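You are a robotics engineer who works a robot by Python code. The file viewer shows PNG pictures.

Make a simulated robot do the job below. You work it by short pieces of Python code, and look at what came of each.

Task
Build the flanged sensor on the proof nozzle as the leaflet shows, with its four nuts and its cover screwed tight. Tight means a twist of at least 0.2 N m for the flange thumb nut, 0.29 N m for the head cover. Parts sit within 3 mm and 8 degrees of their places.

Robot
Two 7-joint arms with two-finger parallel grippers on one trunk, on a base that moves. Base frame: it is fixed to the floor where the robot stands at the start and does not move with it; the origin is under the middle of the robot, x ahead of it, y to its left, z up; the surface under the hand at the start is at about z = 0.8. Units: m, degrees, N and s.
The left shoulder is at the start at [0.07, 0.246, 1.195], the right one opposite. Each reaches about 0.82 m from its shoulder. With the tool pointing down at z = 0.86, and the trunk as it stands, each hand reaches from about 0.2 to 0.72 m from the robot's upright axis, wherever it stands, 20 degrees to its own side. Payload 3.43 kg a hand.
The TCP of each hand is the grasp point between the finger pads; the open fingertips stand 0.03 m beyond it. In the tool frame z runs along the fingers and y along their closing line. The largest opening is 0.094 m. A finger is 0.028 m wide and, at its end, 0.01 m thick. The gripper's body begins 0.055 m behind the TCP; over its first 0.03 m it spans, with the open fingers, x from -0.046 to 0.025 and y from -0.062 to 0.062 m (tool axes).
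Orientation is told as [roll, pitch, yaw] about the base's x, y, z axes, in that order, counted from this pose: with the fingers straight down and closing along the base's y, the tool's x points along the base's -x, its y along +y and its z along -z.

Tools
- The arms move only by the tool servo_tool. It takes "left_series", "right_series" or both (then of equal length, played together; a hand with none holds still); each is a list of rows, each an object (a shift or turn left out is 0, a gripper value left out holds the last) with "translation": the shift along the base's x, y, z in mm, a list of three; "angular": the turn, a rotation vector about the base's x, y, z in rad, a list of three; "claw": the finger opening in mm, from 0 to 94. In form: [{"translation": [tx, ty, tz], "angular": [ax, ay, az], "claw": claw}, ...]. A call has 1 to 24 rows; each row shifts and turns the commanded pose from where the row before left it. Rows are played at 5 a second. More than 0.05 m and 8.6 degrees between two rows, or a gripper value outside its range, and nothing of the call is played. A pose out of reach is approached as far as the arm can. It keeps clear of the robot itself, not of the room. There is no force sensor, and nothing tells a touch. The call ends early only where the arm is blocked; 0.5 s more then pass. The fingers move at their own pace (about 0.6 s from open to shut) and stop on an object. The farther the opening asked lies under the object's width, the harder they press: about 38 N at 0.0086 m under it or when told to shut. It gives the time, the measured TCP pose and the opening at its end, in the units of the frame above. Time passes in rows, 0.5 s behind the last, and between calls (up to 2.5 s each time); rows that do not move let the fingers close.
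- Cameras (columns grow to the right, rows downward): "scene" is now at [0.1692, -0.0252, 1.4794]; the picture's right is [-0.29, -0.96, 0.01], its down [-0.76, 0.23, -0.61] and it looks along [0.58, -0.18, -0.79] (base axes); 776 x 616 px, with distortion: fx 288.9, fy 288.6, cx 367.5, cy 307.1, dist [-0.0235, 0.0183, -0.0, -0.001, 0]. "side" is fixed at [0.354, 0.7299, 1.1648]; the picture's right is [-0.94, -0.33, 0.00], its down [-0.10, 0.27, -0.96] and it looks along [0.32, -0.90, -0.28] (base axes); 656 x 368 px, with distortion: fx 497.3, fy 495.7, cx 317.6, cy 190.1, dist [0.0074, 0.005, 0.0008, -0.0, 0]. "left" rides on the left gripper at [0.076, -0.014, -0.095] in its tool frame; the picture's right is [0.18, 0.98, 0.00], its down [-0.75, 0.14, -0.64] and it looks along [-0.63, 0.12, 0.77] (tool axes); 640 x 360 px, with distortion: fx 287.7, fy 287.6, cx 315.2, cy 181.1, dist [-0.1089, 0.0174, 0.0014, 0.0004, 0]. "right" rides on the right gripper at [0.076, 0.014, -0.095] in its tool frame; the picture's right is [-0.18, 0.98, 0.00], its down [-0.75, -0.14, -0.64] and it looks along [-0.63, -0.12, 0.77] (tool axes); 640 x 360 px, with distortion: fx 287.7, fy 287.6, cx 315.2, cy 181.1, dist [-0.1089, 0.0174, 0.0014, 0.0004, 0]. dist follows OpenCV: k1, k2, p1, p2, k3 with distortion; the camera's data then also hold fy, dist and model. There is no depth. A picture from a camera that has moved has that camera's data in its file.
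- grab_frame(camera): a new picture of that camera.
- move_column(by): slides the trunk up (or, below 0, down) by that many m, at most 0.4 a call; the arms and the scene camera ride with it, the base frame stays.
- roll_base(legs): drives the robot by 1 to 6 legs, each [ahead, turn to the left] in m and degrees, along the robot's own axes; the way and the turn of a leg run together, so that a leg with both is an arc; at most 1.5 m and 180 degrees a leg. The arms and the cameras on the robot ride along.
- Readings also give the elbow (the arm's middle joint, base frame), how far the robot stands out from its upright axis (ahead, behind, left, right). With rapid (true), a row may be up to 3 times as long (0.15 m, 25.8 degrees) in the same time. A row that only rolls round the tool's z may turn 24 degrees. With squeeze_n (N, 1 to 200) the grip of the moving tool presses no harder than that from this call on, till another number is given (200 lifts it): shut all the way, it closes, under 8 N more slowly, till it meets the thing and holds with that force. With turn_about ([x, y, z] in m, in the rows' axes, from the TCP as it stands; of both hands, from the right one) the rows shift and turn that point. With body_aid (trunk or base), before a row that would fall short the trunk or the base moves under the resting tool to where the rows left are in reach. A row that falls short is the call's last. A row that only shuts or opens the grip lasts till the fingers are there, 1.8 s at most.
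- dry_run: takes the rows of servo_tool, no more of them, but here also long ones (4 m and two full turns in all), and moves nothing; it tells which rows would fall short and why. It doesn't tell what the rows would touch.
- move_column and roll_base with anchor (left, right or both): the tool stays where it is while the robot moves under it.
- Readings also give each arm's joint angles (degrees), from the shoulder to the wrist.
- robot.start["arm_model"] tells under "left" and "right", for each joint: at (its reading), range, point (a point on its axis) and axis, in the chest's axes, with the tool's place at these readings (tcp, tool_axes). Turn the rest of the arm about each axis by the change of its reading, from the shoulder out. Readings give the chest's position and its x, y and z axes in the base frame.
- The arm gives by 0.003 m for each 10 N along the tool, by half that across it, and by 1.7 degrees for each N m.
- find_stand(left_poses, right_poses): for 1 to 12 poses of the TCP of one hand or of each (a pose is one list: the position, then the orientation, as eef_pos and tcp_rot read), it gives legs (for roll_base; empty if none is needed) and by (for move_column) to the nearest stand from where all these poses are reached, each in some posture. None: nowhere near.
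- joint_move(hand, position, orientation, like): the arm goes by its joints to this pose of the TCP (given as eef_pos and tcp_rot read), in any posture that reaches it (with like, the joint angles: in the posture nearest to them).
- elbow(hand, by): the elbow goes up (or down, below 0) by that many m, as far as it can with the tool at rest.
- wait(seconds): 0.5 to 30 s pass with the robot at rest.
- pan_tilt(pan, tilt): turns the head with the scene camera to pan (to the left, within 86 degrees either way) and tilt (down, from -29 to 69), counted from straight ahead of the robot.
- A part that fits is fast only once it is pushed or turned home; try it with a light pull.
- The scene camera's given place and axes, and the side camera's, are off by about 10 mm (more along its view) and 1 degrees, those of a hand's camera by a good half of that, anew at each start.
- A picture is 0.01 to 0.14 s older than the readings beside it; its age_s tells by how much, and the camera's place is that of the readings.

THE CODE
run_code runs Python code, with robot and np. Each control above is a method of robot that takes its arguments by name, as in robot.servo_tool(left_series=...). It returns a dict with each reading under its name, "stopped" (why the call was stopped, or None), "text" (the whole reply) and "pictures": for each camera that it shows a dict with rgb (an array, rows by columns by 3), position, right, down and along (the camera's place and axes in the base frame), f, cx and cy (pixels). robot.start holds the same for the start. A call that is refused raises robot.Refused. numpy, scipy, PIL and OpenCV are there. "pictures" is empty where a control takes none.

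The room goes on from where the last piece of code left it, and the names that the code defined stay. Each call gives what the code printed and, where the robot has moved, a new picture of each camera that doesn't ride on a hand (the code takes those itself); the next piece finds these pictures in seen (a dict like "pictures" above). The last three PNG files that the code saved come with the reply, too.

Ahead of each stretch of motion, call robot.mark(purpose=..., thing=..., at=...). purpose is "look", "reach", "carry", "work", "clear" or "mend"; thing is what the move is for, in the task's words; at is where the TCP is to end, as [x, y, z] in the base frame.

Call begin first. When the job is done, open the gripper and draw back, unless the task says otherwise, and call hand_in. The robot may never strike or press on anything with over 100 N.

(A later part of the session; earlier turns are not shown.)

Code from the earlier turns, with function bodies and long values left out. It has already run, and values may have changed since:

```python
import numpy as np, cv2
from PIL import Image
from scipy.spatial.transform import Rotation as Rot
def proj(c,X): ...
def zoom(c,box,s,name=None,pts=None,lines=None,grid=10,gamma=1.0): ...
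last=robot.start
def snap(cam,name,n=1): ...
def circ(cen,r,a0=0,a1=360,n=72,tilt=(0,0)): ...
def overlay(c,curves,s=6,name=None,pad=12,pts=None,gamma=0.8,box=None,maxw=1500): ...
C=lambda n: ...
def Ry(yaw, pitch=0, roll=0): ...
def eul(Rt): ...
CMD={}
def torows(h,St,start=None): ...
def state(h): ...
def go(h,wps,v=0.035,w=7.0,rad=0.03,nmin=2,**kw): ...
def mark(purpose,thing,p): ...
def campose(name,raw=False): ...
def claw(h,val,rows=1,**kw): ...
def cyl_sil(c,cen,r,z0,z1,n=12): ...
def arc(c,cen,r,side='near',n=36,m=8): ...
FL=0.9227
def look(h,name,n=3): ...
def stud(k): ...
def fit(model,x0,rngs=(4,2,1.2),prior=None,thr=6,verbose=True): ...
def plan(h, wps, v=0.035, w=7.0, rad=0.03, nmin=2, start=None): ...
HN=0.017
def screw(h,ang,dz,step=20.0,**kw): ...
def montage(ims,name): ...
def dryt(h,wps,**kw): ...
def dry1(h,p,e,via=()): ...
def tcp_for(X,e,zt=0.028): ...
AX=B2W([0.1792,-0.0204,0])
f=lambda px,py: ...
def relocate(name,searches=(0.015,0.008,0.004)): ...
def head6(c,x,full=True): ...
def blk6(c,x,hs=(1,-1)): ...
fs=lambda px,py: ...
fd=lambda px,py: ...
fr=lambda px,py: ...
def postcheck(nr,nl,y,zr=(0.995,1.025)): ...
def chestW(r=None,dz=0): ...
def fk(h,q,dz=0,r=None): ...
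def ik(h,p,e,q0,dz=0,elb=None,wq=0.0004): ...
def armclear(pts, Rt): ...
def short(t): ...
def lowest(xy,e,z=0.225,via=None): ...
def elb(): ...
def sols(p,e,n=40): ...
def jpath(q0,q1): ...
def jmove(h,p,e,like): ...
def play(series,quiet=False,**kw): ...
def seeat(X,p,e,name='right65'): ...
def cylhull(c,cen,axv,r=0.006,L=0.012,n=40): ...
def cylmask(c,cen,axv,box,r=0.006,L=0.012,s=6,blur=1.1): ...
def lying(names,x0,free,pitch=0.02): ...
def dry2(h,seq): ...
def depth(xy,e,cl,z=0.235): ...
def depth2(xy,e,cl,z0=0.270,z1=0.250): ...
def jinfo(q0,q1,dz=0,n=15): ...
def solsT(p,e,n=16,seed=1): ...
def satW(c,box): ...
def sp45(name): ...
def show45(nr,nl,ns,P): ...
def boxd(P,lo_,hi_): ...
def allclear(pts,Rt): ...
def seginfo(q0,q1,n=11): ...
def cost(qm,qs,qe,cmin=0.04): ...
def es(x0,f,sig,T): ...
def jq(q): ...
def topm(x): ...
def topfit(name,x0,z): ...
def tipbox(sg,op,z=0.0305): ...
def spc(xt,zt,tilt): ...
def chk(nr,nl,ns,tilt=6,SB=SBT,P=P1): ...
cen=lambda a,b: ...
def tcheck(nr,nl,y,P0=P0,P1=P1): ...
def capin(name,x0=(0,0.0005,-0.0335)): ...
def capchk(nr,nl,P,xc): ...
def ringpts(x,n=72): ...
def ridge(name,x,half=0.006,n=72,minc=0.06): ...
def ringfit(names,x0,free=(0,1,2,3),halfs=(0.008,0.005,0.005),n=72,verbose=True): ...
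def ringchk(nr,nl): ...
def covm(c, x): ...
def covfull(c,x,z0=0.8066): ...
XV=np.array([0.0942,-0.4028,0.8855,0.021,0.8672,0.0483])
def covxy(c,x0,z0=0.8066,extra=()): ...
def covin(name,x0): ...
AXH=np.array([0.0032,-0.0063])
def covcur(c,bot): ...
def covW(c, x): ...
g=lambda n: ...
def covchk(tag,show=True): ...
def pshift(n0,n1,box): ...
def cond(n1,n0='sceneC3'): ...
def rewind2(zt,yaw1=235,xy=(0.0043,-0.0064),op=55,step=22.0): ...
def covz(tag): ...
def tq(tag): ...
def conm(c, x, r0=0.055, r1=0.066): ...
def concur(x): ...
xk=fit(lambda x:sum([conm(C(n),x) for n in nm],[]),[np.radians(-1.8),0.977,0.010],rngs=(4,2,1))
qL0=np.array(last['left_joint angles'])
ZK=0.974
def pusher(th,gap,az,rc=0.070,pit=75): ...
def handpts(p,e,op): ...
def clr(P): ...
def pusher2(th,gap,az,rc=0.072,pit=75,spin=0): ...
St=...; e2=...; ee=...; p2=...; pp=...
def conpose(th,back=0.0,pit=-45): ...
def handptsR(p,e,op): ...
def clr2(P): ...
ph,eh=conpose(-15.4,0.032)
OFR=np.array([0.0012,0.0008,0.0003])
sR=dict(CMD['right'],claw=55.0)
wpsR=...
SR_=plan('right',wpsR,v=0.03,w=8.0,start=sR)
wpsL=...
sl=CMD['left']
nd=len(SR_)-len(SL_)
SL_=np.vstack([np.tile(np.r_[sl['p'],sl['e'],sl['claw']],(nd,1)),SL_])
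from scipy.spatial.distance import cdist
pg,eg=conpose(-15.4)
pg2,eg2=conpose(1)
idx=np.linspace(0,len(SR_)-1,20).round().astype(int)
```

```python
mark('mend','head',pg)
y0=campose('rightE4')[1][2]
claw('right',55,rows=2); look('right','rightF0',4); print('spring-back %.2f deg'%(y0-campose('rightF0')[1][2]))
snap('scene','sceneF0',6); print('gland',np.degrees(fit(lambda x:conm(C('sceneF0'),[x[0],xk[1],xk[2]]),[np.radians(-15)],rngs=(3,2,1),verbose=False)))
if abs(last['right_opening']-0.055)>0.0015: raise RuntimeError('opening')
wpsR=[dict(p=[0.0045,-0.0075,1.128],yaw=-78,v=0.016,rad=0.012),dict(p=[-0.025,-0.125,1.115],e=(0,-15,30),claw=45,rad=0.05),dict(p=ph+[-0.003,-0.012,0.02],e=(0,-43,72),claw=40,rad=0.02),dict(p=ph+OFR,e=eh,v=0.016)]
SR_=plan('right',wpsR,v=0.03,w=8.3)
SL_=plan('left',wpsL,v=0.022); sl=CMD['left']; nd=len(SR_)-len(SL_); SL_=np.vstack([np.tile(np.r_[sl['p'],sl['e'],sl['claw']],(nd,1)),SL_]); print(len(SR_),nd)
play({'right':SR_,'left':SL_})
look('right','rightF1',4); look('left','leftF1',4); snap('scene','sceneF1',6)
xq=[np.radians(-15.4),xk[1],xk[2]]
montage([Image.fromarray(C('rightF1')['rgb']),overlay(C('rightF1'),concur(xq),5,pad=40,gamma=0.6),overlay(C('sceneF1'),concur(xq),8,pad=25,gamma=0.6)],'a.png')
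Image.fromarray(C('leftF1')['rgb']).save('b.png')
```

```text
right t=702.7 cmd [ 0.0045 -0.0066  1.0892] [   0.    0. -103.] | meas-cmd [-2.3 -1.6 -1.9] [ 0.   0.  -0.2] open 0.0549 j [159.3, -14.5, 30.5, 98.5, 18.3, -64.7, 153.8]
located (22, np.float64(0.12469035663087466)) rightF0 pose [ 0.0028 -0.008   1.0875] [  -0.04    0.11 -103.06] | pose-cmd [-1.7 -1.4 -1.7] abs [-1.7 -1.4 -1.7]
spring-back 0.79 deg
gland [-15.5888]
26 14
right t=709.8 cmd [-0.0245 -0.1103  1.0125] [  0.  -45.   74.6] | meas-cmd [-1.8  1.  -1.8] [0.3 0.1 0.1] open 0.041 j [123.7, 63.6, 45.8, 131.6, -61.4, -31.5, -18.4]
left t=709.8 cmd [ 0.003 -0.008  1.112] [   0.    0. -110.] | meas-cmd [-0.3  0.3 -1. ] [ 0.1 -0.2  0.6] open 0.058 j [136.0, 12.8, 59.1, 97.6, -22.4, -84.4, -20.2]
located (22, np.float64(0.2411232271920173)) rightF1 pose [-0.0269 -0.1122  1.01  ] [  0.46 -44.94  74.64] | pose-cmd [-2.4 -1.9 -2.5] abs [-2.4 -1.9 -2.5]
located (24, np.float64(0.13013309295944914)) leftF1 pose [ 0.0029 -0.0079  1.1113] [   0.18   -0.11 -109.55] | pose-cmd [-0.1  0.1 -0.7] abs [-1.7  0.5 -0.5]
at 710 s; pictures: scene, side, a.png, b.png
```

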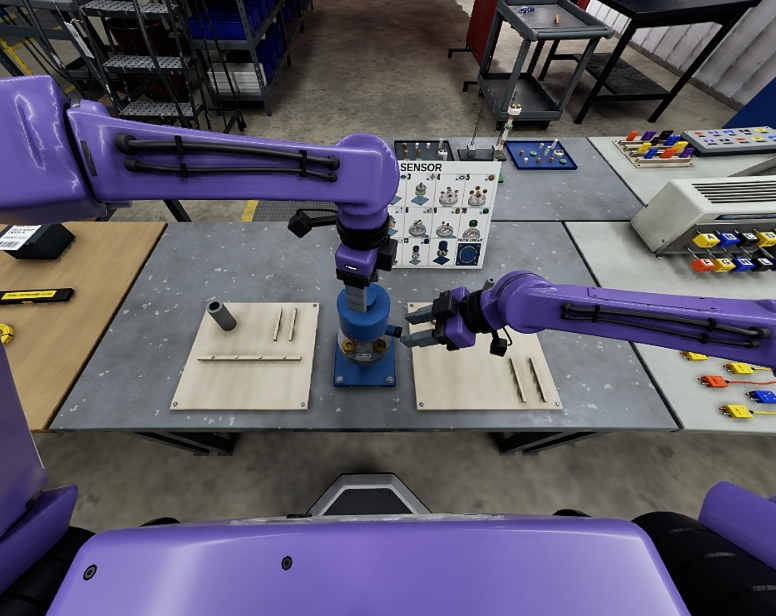

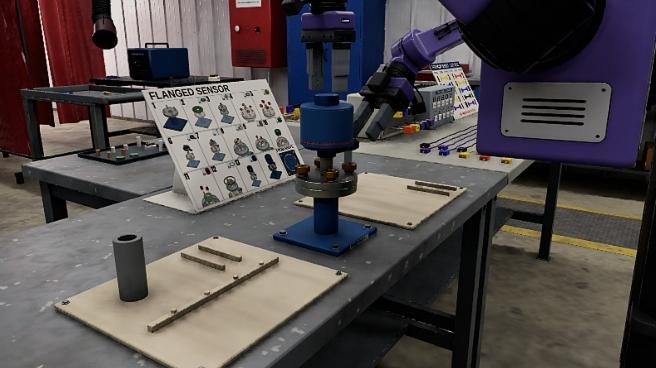

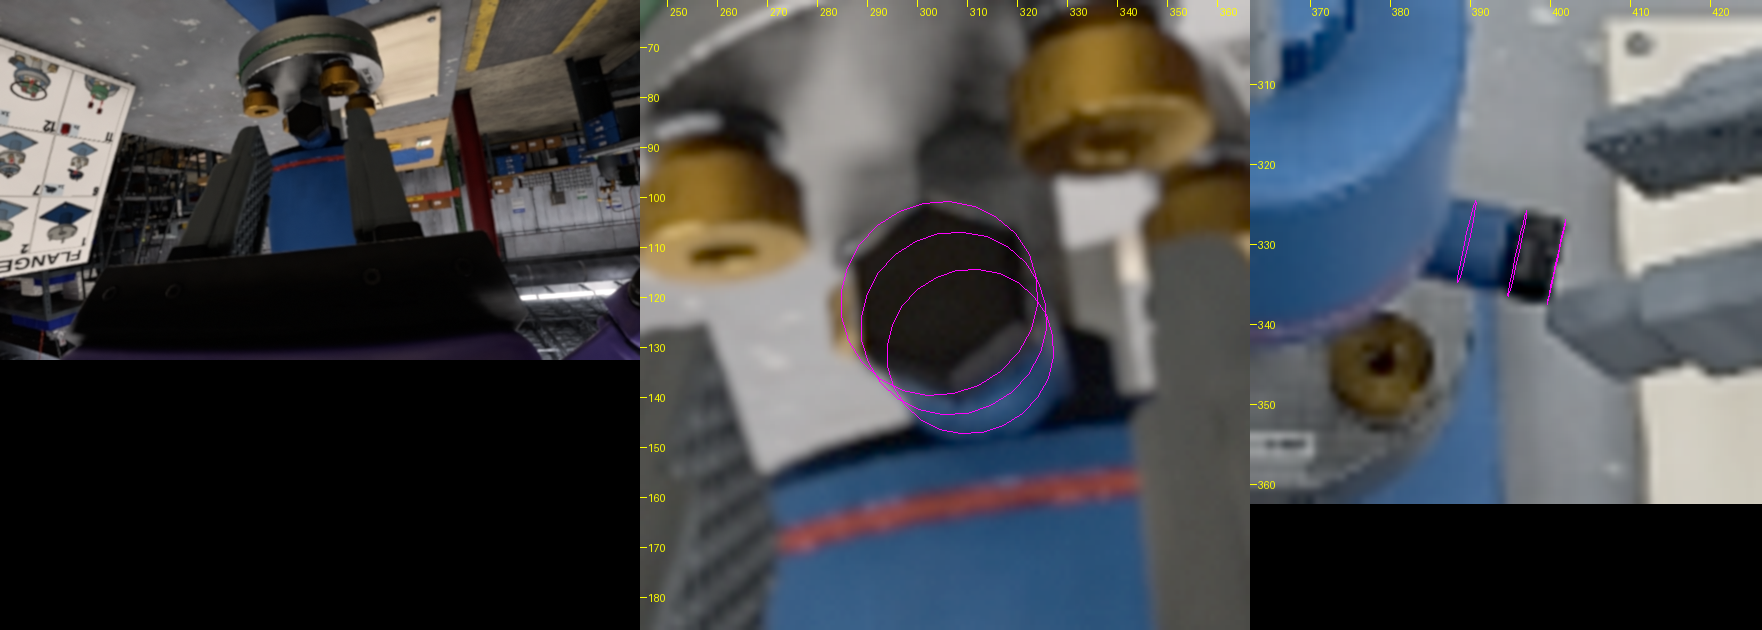

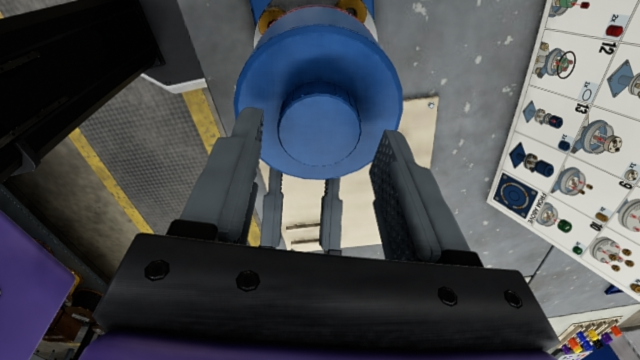

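```python
cl=C('leftF1'); ZC=0.9935; dzc=ZC-0.8066; XC=np.r_[AXH,XV[2]+dzc,XV[3],XV[4]+dzc,XV[5]]
yc=covxy(cl,XC,ZC); print('cover xy',yc)
OFR=np.array([0.0022,0.0017,0.0022]); pg,eg=conpose(-15.5)
SR_=plan('right',[dict(p=pg+OFR,e=eg,claw=32)],v=0.008); SL_=plan('left',[dict(p=[AXH[0]+0.0001,AXH[1]-0.0002,1.0895],claw=53)],v=0.006); print(len(SR_),len(SL_))
play({'right':SR_,'left':SL_})
look('right','rightF2',4); look('left','leftF2',4); snap('scene','sceneF2',6)
print('right err',(campose('rightF2')[0]-pg)*1e3)
yc=covxy(C('leftF2'),XC,ZC); print('cover xy',yc,'rel left tool',(yc-campose('leftF2')[0][:2])*1e3)
montage([overlay(C('rightF2'),concur(xq),5,pad=40,gamma=0.6),overlay(C('sceneF2'),concur(xq),8,pad=25,gamma=0.6),overlay(C('leftF2'),[m[1] for m in covfull(C('leftF2'),np.r_[yc,XC[2:]],ZC)],3,pad=10)],'a.png')
```

```text
fit n [28, 36, 25, 12, 12] med|r| 0.28
cover xy [ 0.003  -0.0061]
7 7
right t=712.4 cmd [-0.0176 -0.0875  0.9918] [  0.  -45.   74.5] | meas-cmd [-2.2 -0.1 -1. ] [0.1 0.1 0.5] open 0.0321 j [119.9, 56.2, 45.9, 128.9, -67.1, -24.6, -15.1]
left t=712.4 cmd [ 0.0033 -0.0065  1.0895] [   0.    0. -110.] | meas-cmd [ 0.3  1.4 -2.4] [-0.2 -0.1  0.4] open 0.0529 j [134.3, 12.5, 57.6, 98.9, -25.4, -81.0, -20.8]
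located (20, np.float64(0.15869663008366885)) rightF2 pose [-0.0205 -0.0891  0.9899] [  0.22 -44.91  74.9 ] | pose-cmd [-2.9 -1.6 -1.8] abs [-2.9 -1.6 -1.8]
located (22, np.float64(0.1129754232964953)) leftF2 pose [ 0.0038 -0.0051  1.0883] [  -0.14   -0.06 -109.6 ] | pose-cmd [ 0.5  1.4 -1.2] abs [-1.1  1.8 -1. ]
right err [-0.7319  0.1203  0.3817]
fit n [21, 31, 21, 12, 12] med|r| 0.37
cover xy [ 0.0035 -0.0061] rel left tool [-0.2904 -0.9581]
at 712 s; pictures: scene, side, a.png
```

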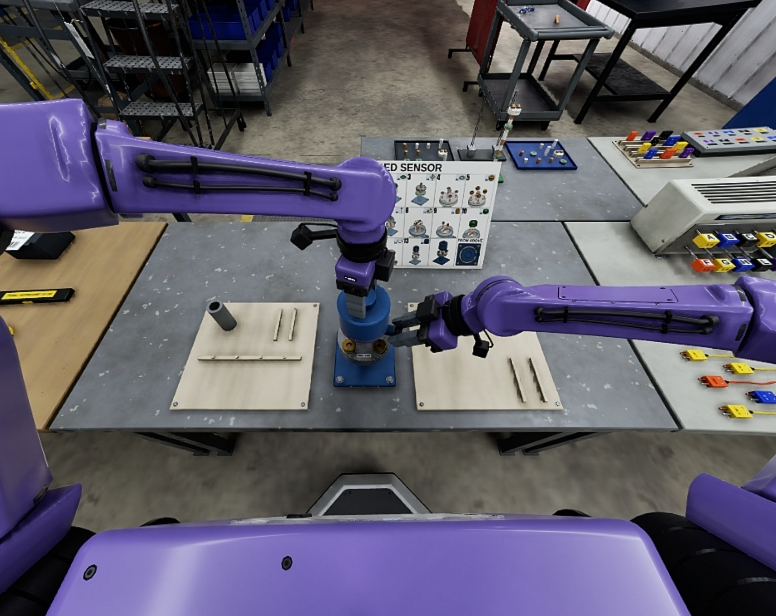

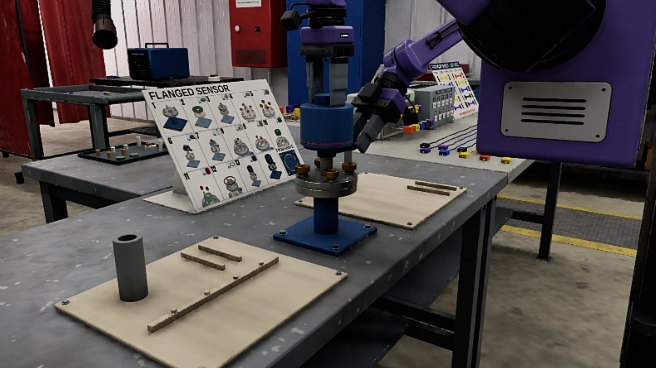

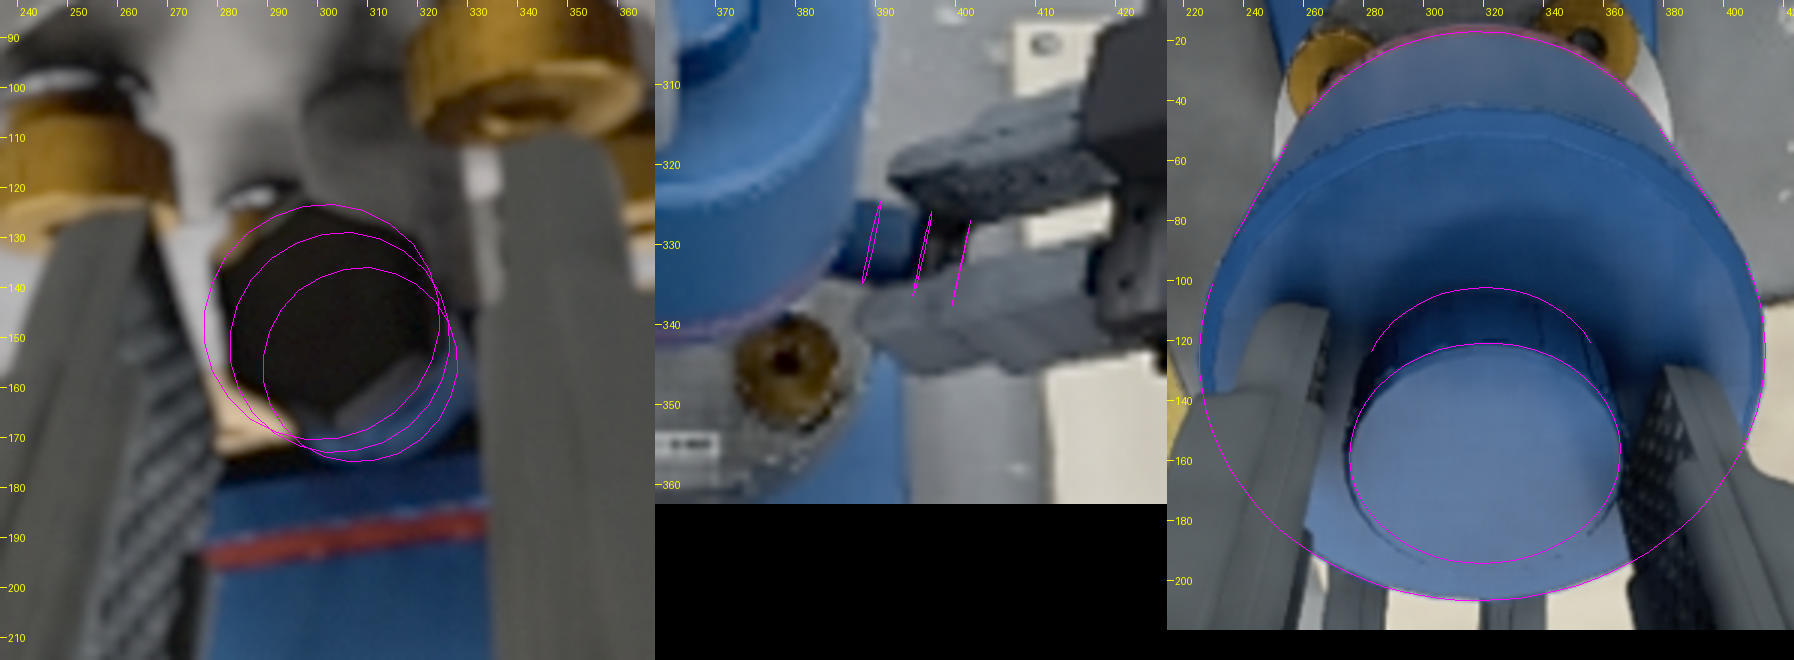

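```python
OFR=OFR+[0.0005,0,-0.0002]
s=CMD['right']; p=pg+OFR
play({'right':np.array([np.r_[p,eg,26]]+[np.r_[p,eg,8]]*3)},squeeze_n=20)
if not 0.017<last['right_opening']<0.025: raise RuntimeError('grip')
w=np.array([0.5,1,1,1,1,1,0.5]); ths=-15.5+(15.5+1.2)*np.cumsum(w)/w.sum()
St=np.array([np.r_[conpose(t)[0]+OFR,conpose(t)[1],8] for t in ths])
play({'right':St})
look('right','rightF3',4); look('left','leftF3',4); snap('scene','sceneF3',6)
def glandth(nr):
    p,e=campose(nr); Rt=Ry(e[2],e[1],e[0]); g=p+Rt[:,2]*0.027-np.r_[AXH,0]; return np.degrees(np.arctan2(g[0],-g[1]))
th=glandth('rightF3'); print('gland by hand pose %.2f'%th)
xq=[np.radians(th),xk[1],xk[2]]
yc=covxy(C('leftF3'),XC,ZC); print('cover xy',yc,'rel left tool',(yc-campose('leftF3')[0][:2])*1e3)
montage([overlay(C('rightF3'),concur(xq),5,pad=40,gamma=0.6),overlay(C('sceneF3'),concur(xq),8,pad=25,gamma=0.6),overlay(C('leftF3'),[m[1] for m in covfull(C('leftF3'),np.r_[yc,XC[2:]],ZC)],3,pad=10)],'a.png')
```

```text
right t=713.9 cmd [-0.0171 -0.0875  0.9916] [  0.  -45.   74.5] | meas-cmd [-0.6 -0.9 -0.9] [0.1 0.  0.2] open 0.0208 j [119.6, 56.4, 46.1, 128.6, -66.6, -24.6, -15.7]
right t=715.6 cmd [ 0.0077 -0.0906  0.9916] [  0.  -45.   91.2] | meas-cmd [-2.9  1.5 -0.3] [ 0.5 -0.2 -0.1] open 0.0208 j [104.9, 55.6, 62.4, 115.3, -39.4, -45.2, -45.2]
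located (20, np.float64(0.23212337129531585)) rightF3 pose [ 0.0043 -0.0927  0.9898] [  0.58 -45.08  91.06] | pose-cmd [-3.4 -2.1 -1.8] abs [-3.4 -2.1 -1.8]
located (22, np.float64(0.09454730214045898)) leftF3 pose [ 0.0035 -0.005   1.0883] [  -0.14   -0.09 -109.6 ] | pose-cmd [ 0.2  1.5 -1.2] abs [-1.4  1.9 -1. ]
gland by hand pose 0.44
fit n [21, 34, 25, 11, 12] med|r| 0.33
cover xy [ 0.0036 -0.006 ] rel left tool [ 0.0675 -1.0647]
at 716 s; pictures: scene, side, a.png
```

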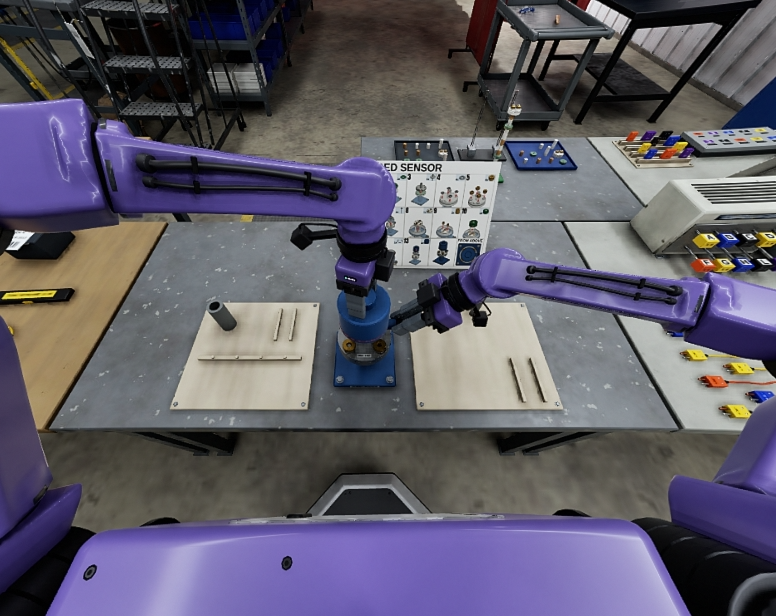

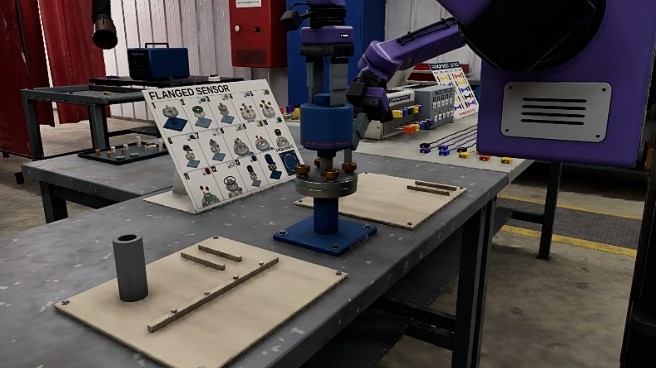

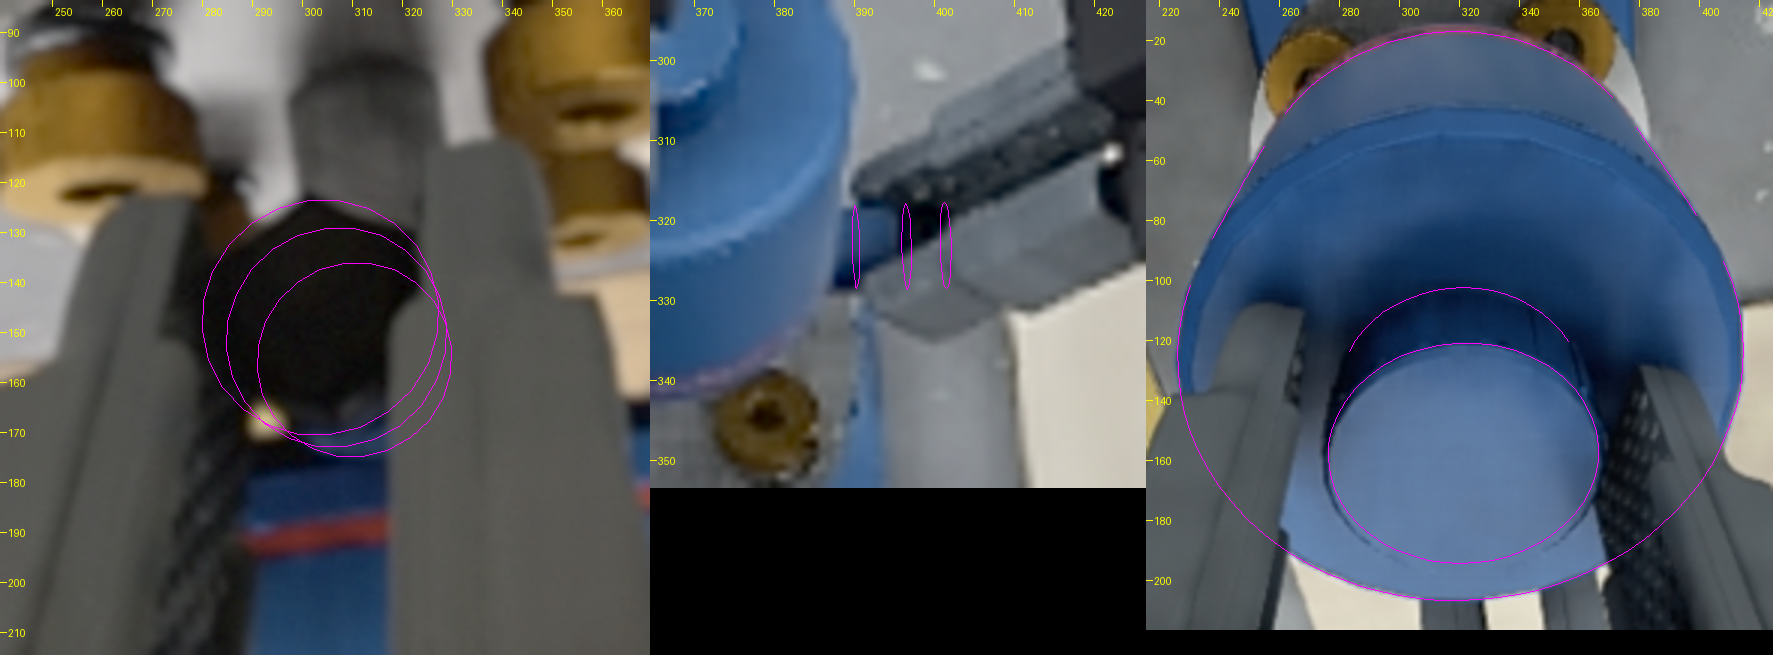

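```python
mark('work','cover',[AXH[0],AXH[1],1.088])
s=CMD['left']; p=s['p']+[0,-0.0006,0]
play({'left':np.array([np.r_[p,s['e'],48]]+[np.r_[p,s['e'],30]]*3)},squeeze_n=20)
look('left','leftF4',5)
lagL=lambda n:(campose(n)[1][2]-CMD['left']['e'][2]+180)%360-180
b0=lagL('leftF4')
screw('left',-10,0,step=3.5); state('left')
look('left','leftF5',5); look('right','rightF5',4)
print('yaw lag before %.2f after %.2f -> %.2f Nm'%(b0,lagL('leftF5'),(lagL('leftF5')-b0)/1.7),'gland %.2f'%glandth('rightF5'),last['right_opening'])
montage([zoom(C('left'+t),(250,30,390,150),6,gamma=0.6) for t in('F4','F5')],'a.png')
```

```text
left t=717.3 cmd [ 0.0033 -0.0071  1.0895] [   0.    0. -110.] | meas-cmd [ 0.3  0.9 -1.6] [-0.2  0.   0.7] open 0.0426 j [134.2, 12.2, 57.6, 98.6, -25.1, -81.1, -20.7]
located (22, np.float64(0.12322591314341869)) leftF4 pose [ 0.0036 -0.0062  1.0883] [  -0.26   -0.11 -109.32] | pose-cmd [ 0.3  0.9 -1.2] abs [-1.3  1.3 -1. ]
left t=718.8 cmd [ 0.0033 -0.0071  1.0895] [   0.    0. -120.] | meas-cmd [ 0.4  1.2 -1.5] [0.  0.  1.6] open 0.0432 j [132.3, 13.6, 59.8, 98.8, -27.1, -83.0, -27.6]
located (17, np.float64(0.12127142194001204)) leftF5 pose [ 0.0034 -0.006   1.0889] [  -0.03   -0.05 -118.46] | pose-cmd [ 0.1  1.1 -0.6] abs [-1.5  1.5 -0.4]
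located (15, np.float64(0.1459918239611641)) rightF5 pose [ 0.0034 -0.093   0.9898] [  0.3  -45.23  91.07] | pose-cmd [-4.3 -2.3 -1.7] abs [-4.3 -2.3 -1.7]
yaw lag before 0.68 after 1.54 -> 0.51 Nm gland -0.22 0.0208
at 719 s; pictures: scene, side, a.png
```

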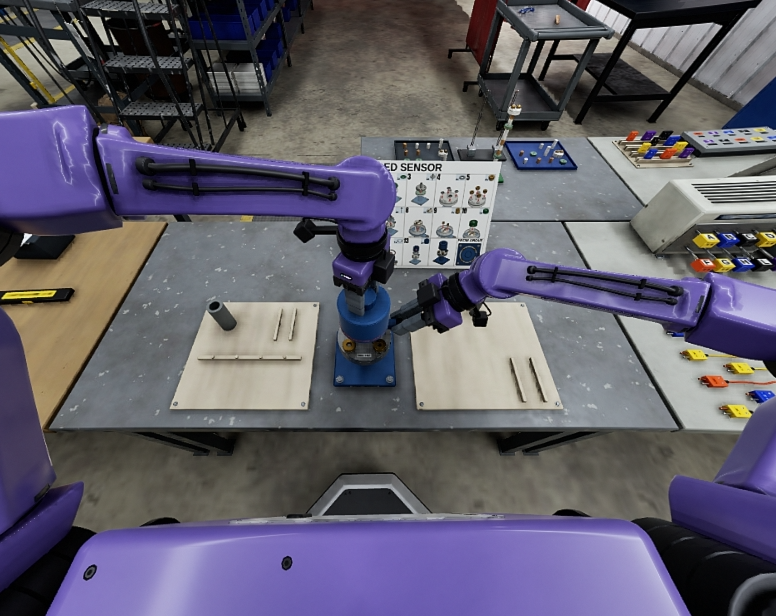

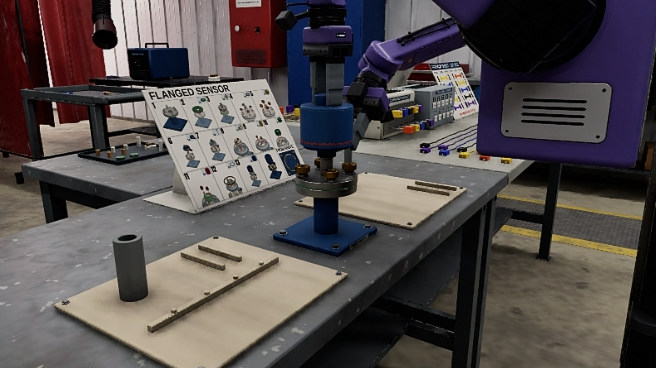

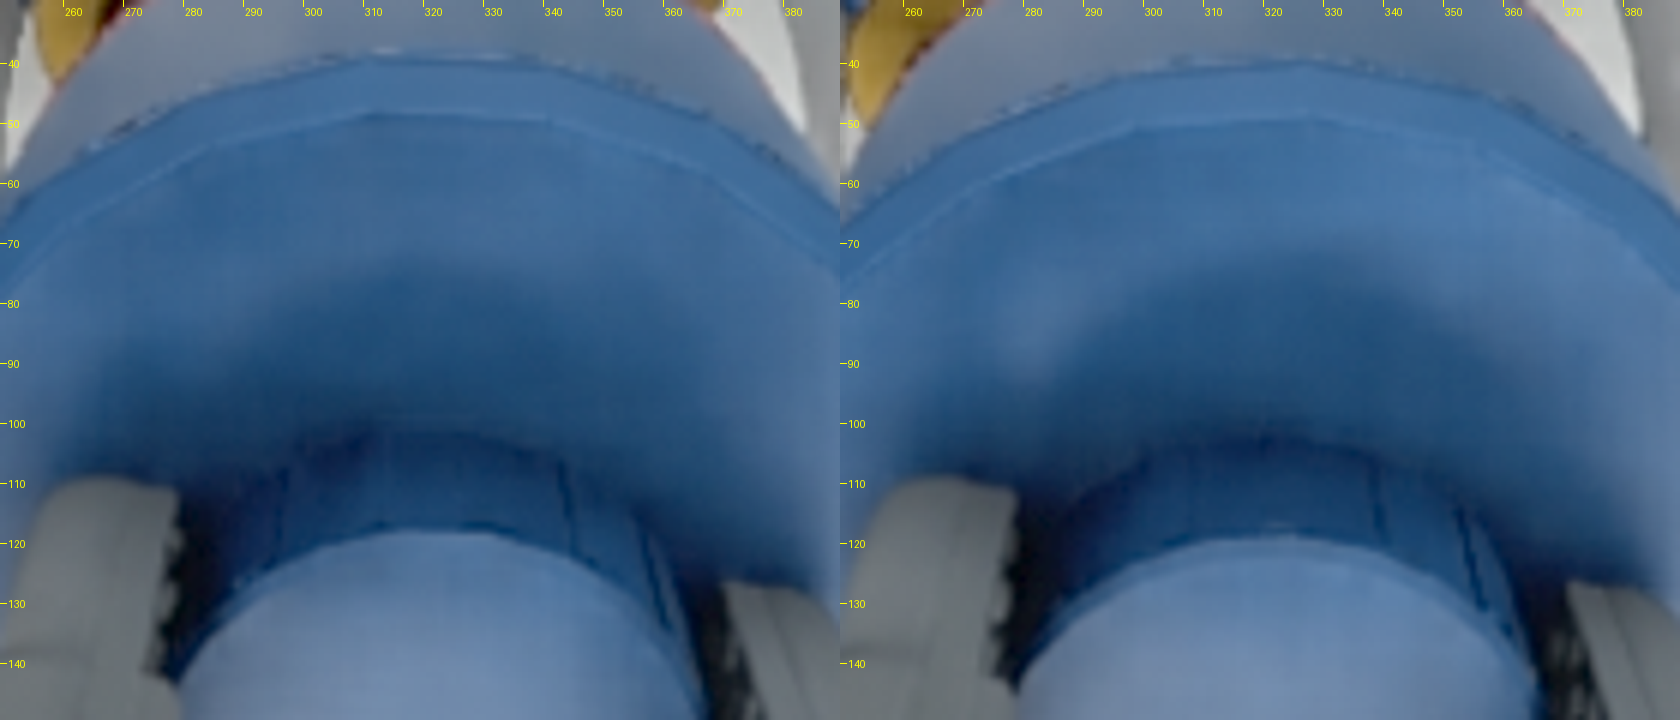

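```python
screw('left',1.1,0,step=3.5); state('left')
mark('clear','head',[0.005,-0.17,1.06])
claw('right',34,rows=2)
if abs(last['right_opening']-0.034)>0.0015: raise RuntimeError('opening')
s=CMD['right']; zt=Ry(s['e'][2],s['e'][1],s['e'][0])[:,2]
go('right',[dict(p=s['p']-0.045*zt,v=0.014,rad=0.02),dict(p=[0.005,-0.17,1.06],e=(0,-35,90),claw=60)],v=0.025)
look('right','rightG0',5); look('left','leftG0',5); snap('scene','sceneG0',8); snap('side','sideG0',6)
print('left yaw lag now %.2f'%lagL('leftG0'))
gl=lambda n:np.degrees(fit(lambda x:conm(C(n),[x[0],xk[1],xk[2]]),[0.0],rngs=(3,2,1),verbose=False))[0]
print('gland',gl('sceneG0'))
c=C('rightG0'); b=np.r_[AXH,ZC]
montage([overlay(c,concur([0,xk[1],xk[2]])+covcur(c,b),4,pad=60,gamma=0.6).rotate(180),overlay(C('sceneG0'),concur([0,xk[1],xk[2]]),7,pad=45,gamma=0.6)],'a.png')
```

```text
left t=719.4 cmd [ 0.0033 -0.0071  1.0895] [   0.     0.  -118.9] | meas-cmd [ 0.3  1.1 -1.5] [0.  0.1 0.6] open 0.0432 j [132.4, 13.5, 59.8, 98.8, -27.0, -83.0, -27.4]
right t=720.6 cmd [ 0.0077 -0.0906  0.9916] [  0.  -45.   91.2] | meas-cmd [-2.   0.  -1.1] [0.3 0.  0.2] open 0.034 j [105.0, 55.5, 62.4, 115.2, -39.4, -45.3, -45.3]
right t=723.1 cmd [ 0.005 -0.17   1.06 ] [  0. -35.  90.] | meas-cmd [-3.   0.1 -1.6] [-0.3  0.   0.3] open 0.0596 j [119.4, 66.5, 61.8, 118.6, -36.7, -67.8, -31.8]
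located (20, np.float64(0.1344549390679587)) rightG0 pose [ 0.0026 -0.1714  1.0577] [ -0.21 -35.01  90.29] | pose-cmd [-2.4 -1.4 -2.3] abs [-2.4 -1.4 -2.3]
located (26, np.float64(0.08189537988928547)) leftG0 pose [ 0.0037 -0.0062  1.0886] [  -0.13   -0.02 -118.36] | pose-cmd [ 0.4  0.9 -0.9] abs [-1.2  1.3 -0.7]
left yaw lag now 0.54
gland -0.5622847440343899
at 723 s; pictures: scene, side, a.png
```

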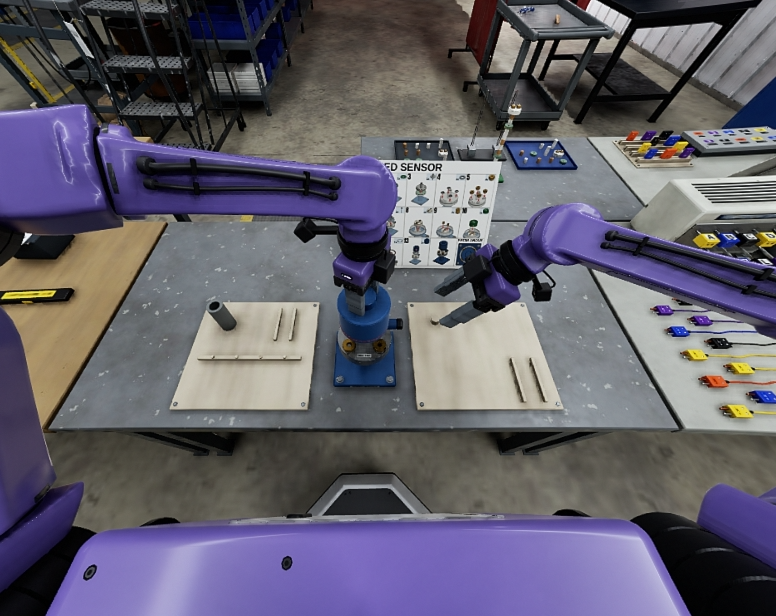

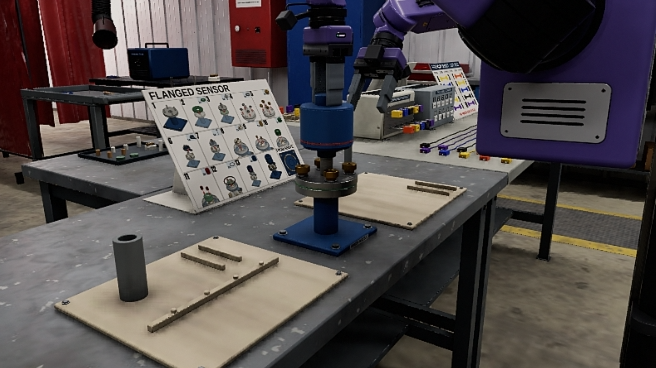

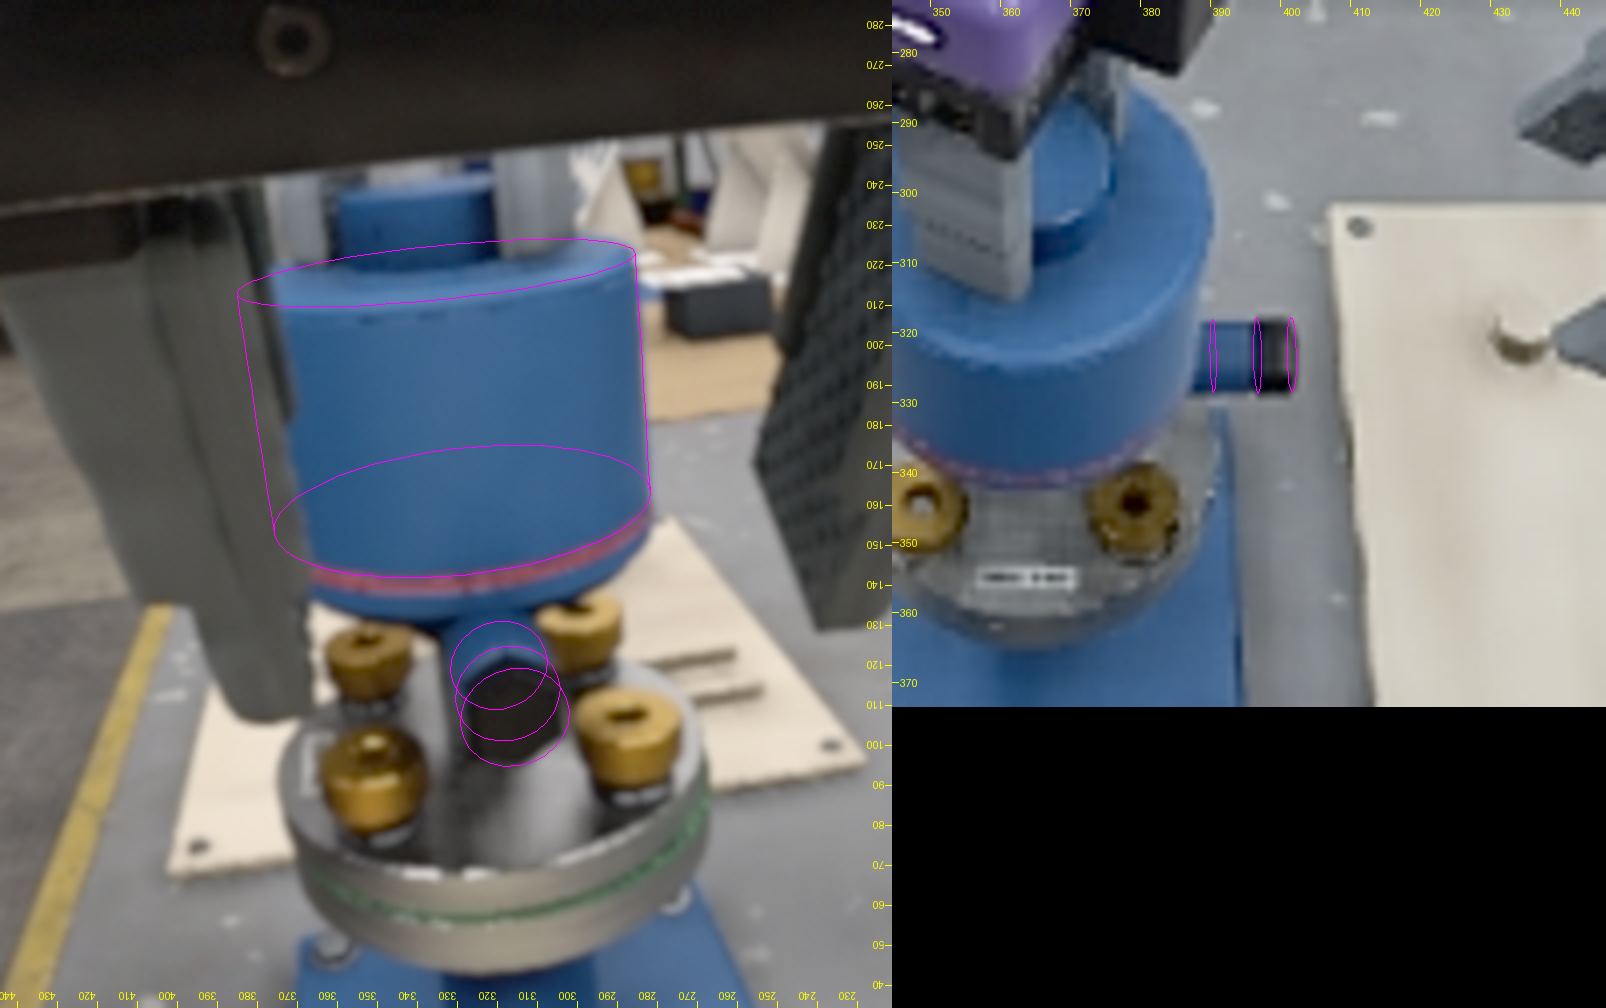

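```python
mark('work','head',[AXH[0],AXH[1],1.088])
def zshift(n0,n1):
    d=pshift(n0,n1,(290,130,345,152))-pshift(n0,n1,(290,50,345,75)); return d
go('left',[dict(d=[0,0,-0.009])],v=0.003,squeeze_n=36)
snap('right','rightG1',5); look('left','leftG1',3); print('head shift px (pressed)',zshift('rightG0','rightG1').round(2))
go('left',[dict(d=[0,0,0.0135])],v=0.004)
snap('right','rightG2',5); look('left','leftG2',3); print('head shift px (pulled)',zshift('rightG0','rightG2').round(2))
montage([zoom(C('right'+t),(265,40,385,240),4,gamma=0.6,grid=0).rotate(180) for t in('G0','G1','G2')],'a.png')
```

```text
left t=724.6 cmd [ 0.0033 -0.0071  1.0805] [   0.     0.  -118.9] | meas-cmd [0.2 0.8 7.5] [-0.1  0.1  0.6] open 0.0433 j [132.3, 13.2, 59.7, 98.3, -26.9, -83.1, -27.5]
located (29, np.float64(0.11152492031138092)) leftG1 pose [ 0.003  -0.0066  1.0887] [  -0.04    0.16 -118.32] | pose-cmd [-0.3  0.5  8.2] abs [-1.9  0.9  8.4]
head shift px (pressed) [-0.24 -0.2 ]
left t=725.9 cmd [ 0.0033 -0.0071  1.094 ] [   0.     0.  -118.9] | meas-cmd [-0.1  1.5 -6.4] [-0.3  0.   0.5] open 0.0433 j [132.8, 13.1, 59.6, 98.6, -26.4, -83.2, -27.5]
located (29, np.float64(0.1255315502989952)) leftG2 pose [ 0.0037 -0.0068  1.089 ] [  -0.29    0.16 -118.36] | pose-cmd [ 0.4  0.3 -5. ] abs [-1.2  0.7 -4.8]
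head shift px (pulled) [ 0.62 -0.34]
at 726 s; pictures: scene, side, a.png
```

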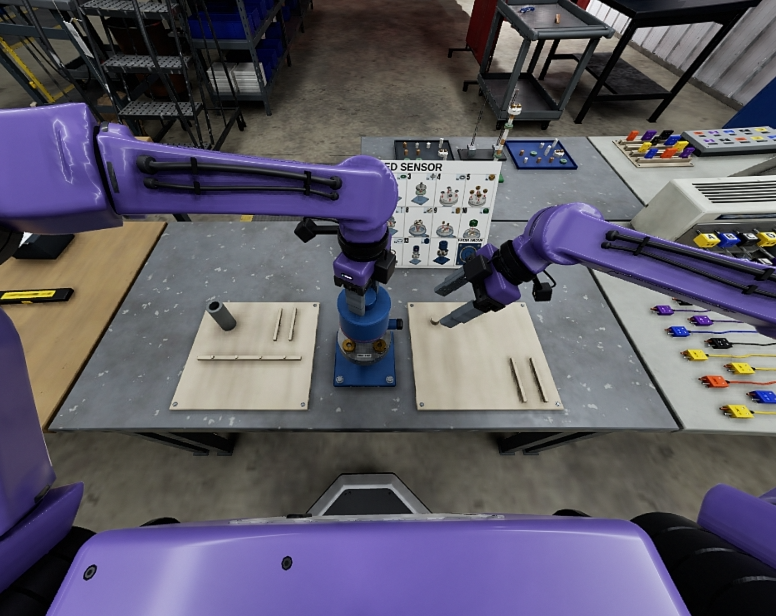

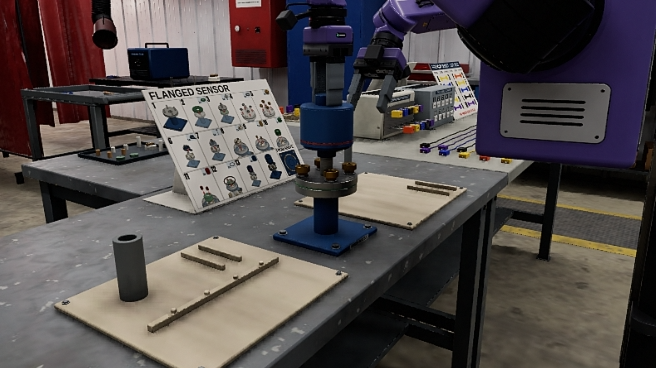

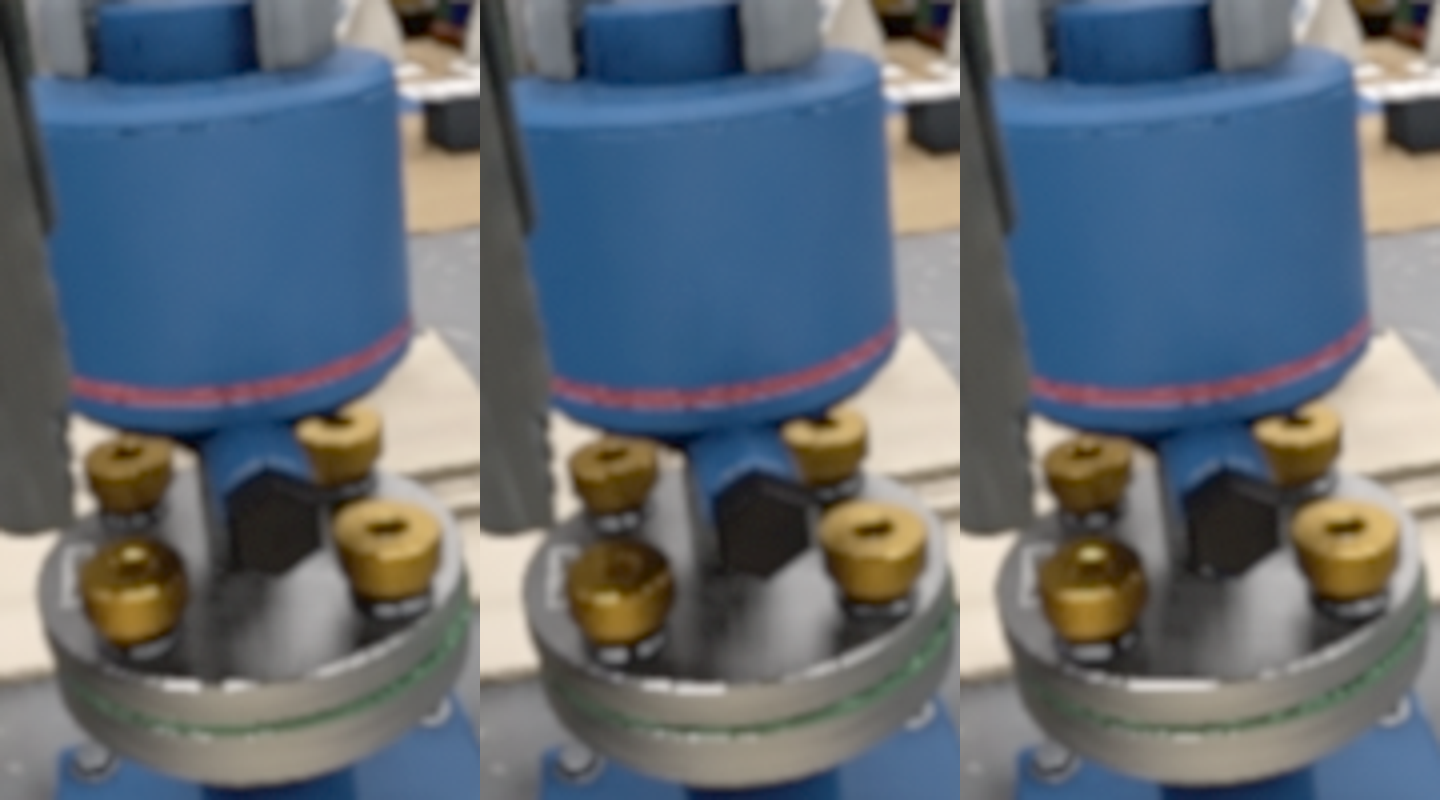

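```python
mark('clear','cover',[0.0,0.20,1.14])
s=CMD['left']; p=s['p']+[0,0,-0.0043]
play({'left':np.array([np.r_[p,s['e'],30],np.r_[p,s['e'],58],np.r_[p,s['e'],58]])})
if abs(last['left_opening']-0.058)>0.0015: raise RuntimeError('opening')
SL_=plan('left',[dict(p=[p[0],p[1],1.135],v=0.014,rad=0.012),dict(p=[0.03,0.20,1.13],e=(0,-30,-100),claw=94)],v=0.03)
SR_=plan('right',[dict(p=[0.0,-0.235,1.085],e=(0,-35,90),claw=94)],v=0.012)
print(robot.dry_run(left_series=torows('left',SL_))['text'][:200])
play({'left':SL_,'right':SR_})
look('right','rightH',6); look('left','leftH',6); snap('scene','sceneH',8); snap('side','sideH',8)
print('gland',gl('sceneH'))
def cov6(c,x):
    Rr=Rot.from_rotvec([x[3],x[4],0]).as_matrix(); b=np.array(x[:3]); T=lambda P:(P-b)@Rr.T+b
    return [(c,T(k),{}) for k in cyl_sil(c,x[:2],0.0483,x[2]+0.004,x[2]+0.055)]+[(c,T(arc(c,[x[0],x[1],x[2]+0.0617],0.0473,'far',n=30)),{})]
xf=fit(lambda x:sum([cov6(C(n),x) for n in('rightH','leftH','sceneH','sideH')],[]),[AXH[0],AXH[1],ZC,0,0],rngs=(2,1.2,1)); print('cover',xf[:3],np.degrees(xf[3:]),'nozzle axis',AX)
box=lambda c:[circ(np.r_[AXH,1.075],0.022),circ(np.r_[AXH,0.90],0.06)]
ims=[]
for n,s_ in(('leftH',5),('rightH',5),('sideH',6)):
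    c=C(n); A=np.vstack([proj(c,k) for k in box(c)]); im=zoom(c,(*(A.min(0)-8),*(A.max(0)+8)),s_,gamma=0.65,grid=0); ims.append(im.rotate(180) if n!='sideH' else im)
montage(ims,'a.png')
print('FL',FL,'HN',HN,[stud(k) for k in range(4)])
c=C('rightF1'); zoom(c,(235,55,385,135),9,gamma=0.55,grid=0).rotate(180).save('b.png')
```

```text
left t=727.6 cmd [ 0.0033 -0.0071  1.0897] [   0.     0.  -118.9] | meas-cmd [-0.   0.6 -1.4] [ 0.1 -0.1  0.6] open 0.0583 j [132.8, 13.5, 59.6, 99.0, -26.9, -82.6, -27.7]
every row is in reach
left t=730.9 cmd [0.03 0.2  1.13] [   0.  -30. -100.] | meas-cmd [-0.8 -1.1 -0.5] [-0.2 -0.2  0.7] open 0.0933 j [134.2, 60.2, 54.2, 104.7, -16.7, -88.6, -40.2]
right t=730.9 cmd [ 0.    -0.235  1.085] [  0. -35.  90.] | meas-cmd [-1.1 -1.  -1.6] [0.2 0.  0.1] open 0.0928 j [124.1, 76.1, 61.5, 116.5, -29.6, -81.6, -33.8]
located (22, np.float64(0.1658427460227655)) rightH pose [-0.0021 -0.2367  1.0827] [  0.17 -34.92  90.17] | pose-cmd [-2.1 -1.7 -2.3] abs [-2.1 -1.7 -2.3]
located (22, np.float64(0.10110247308369366)) leftH pose [0.0286 0.201  1.1293] [ -0.02 -30.09 -99.36] | pose-cmd [-1.4  1.  -0.7] abs [-3.   1.4 -0.5]
gland -0.9104442322100276
fit n [12, 12, 12, 12, 12, 23, 12, 12, 30, 12, 11, 20] med|r| 0.16
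cover [ 0.0028 -0.0067  0.9937] [0.6369 0.0574] nozzle axis [-0.4682 -0.0082  0.    ]
FL 0.9227 HN 0.017 [array([0.0364, 0.0252, 0.9377]), array([-0.0272,  0.026 ,  0.9377]), array([-0.0279, -0.0376,  0.9377]), array([ 0.0358, -0.0384,  0.9377])]
at 731 s; pictures: scene, side, a.png, b.png
```

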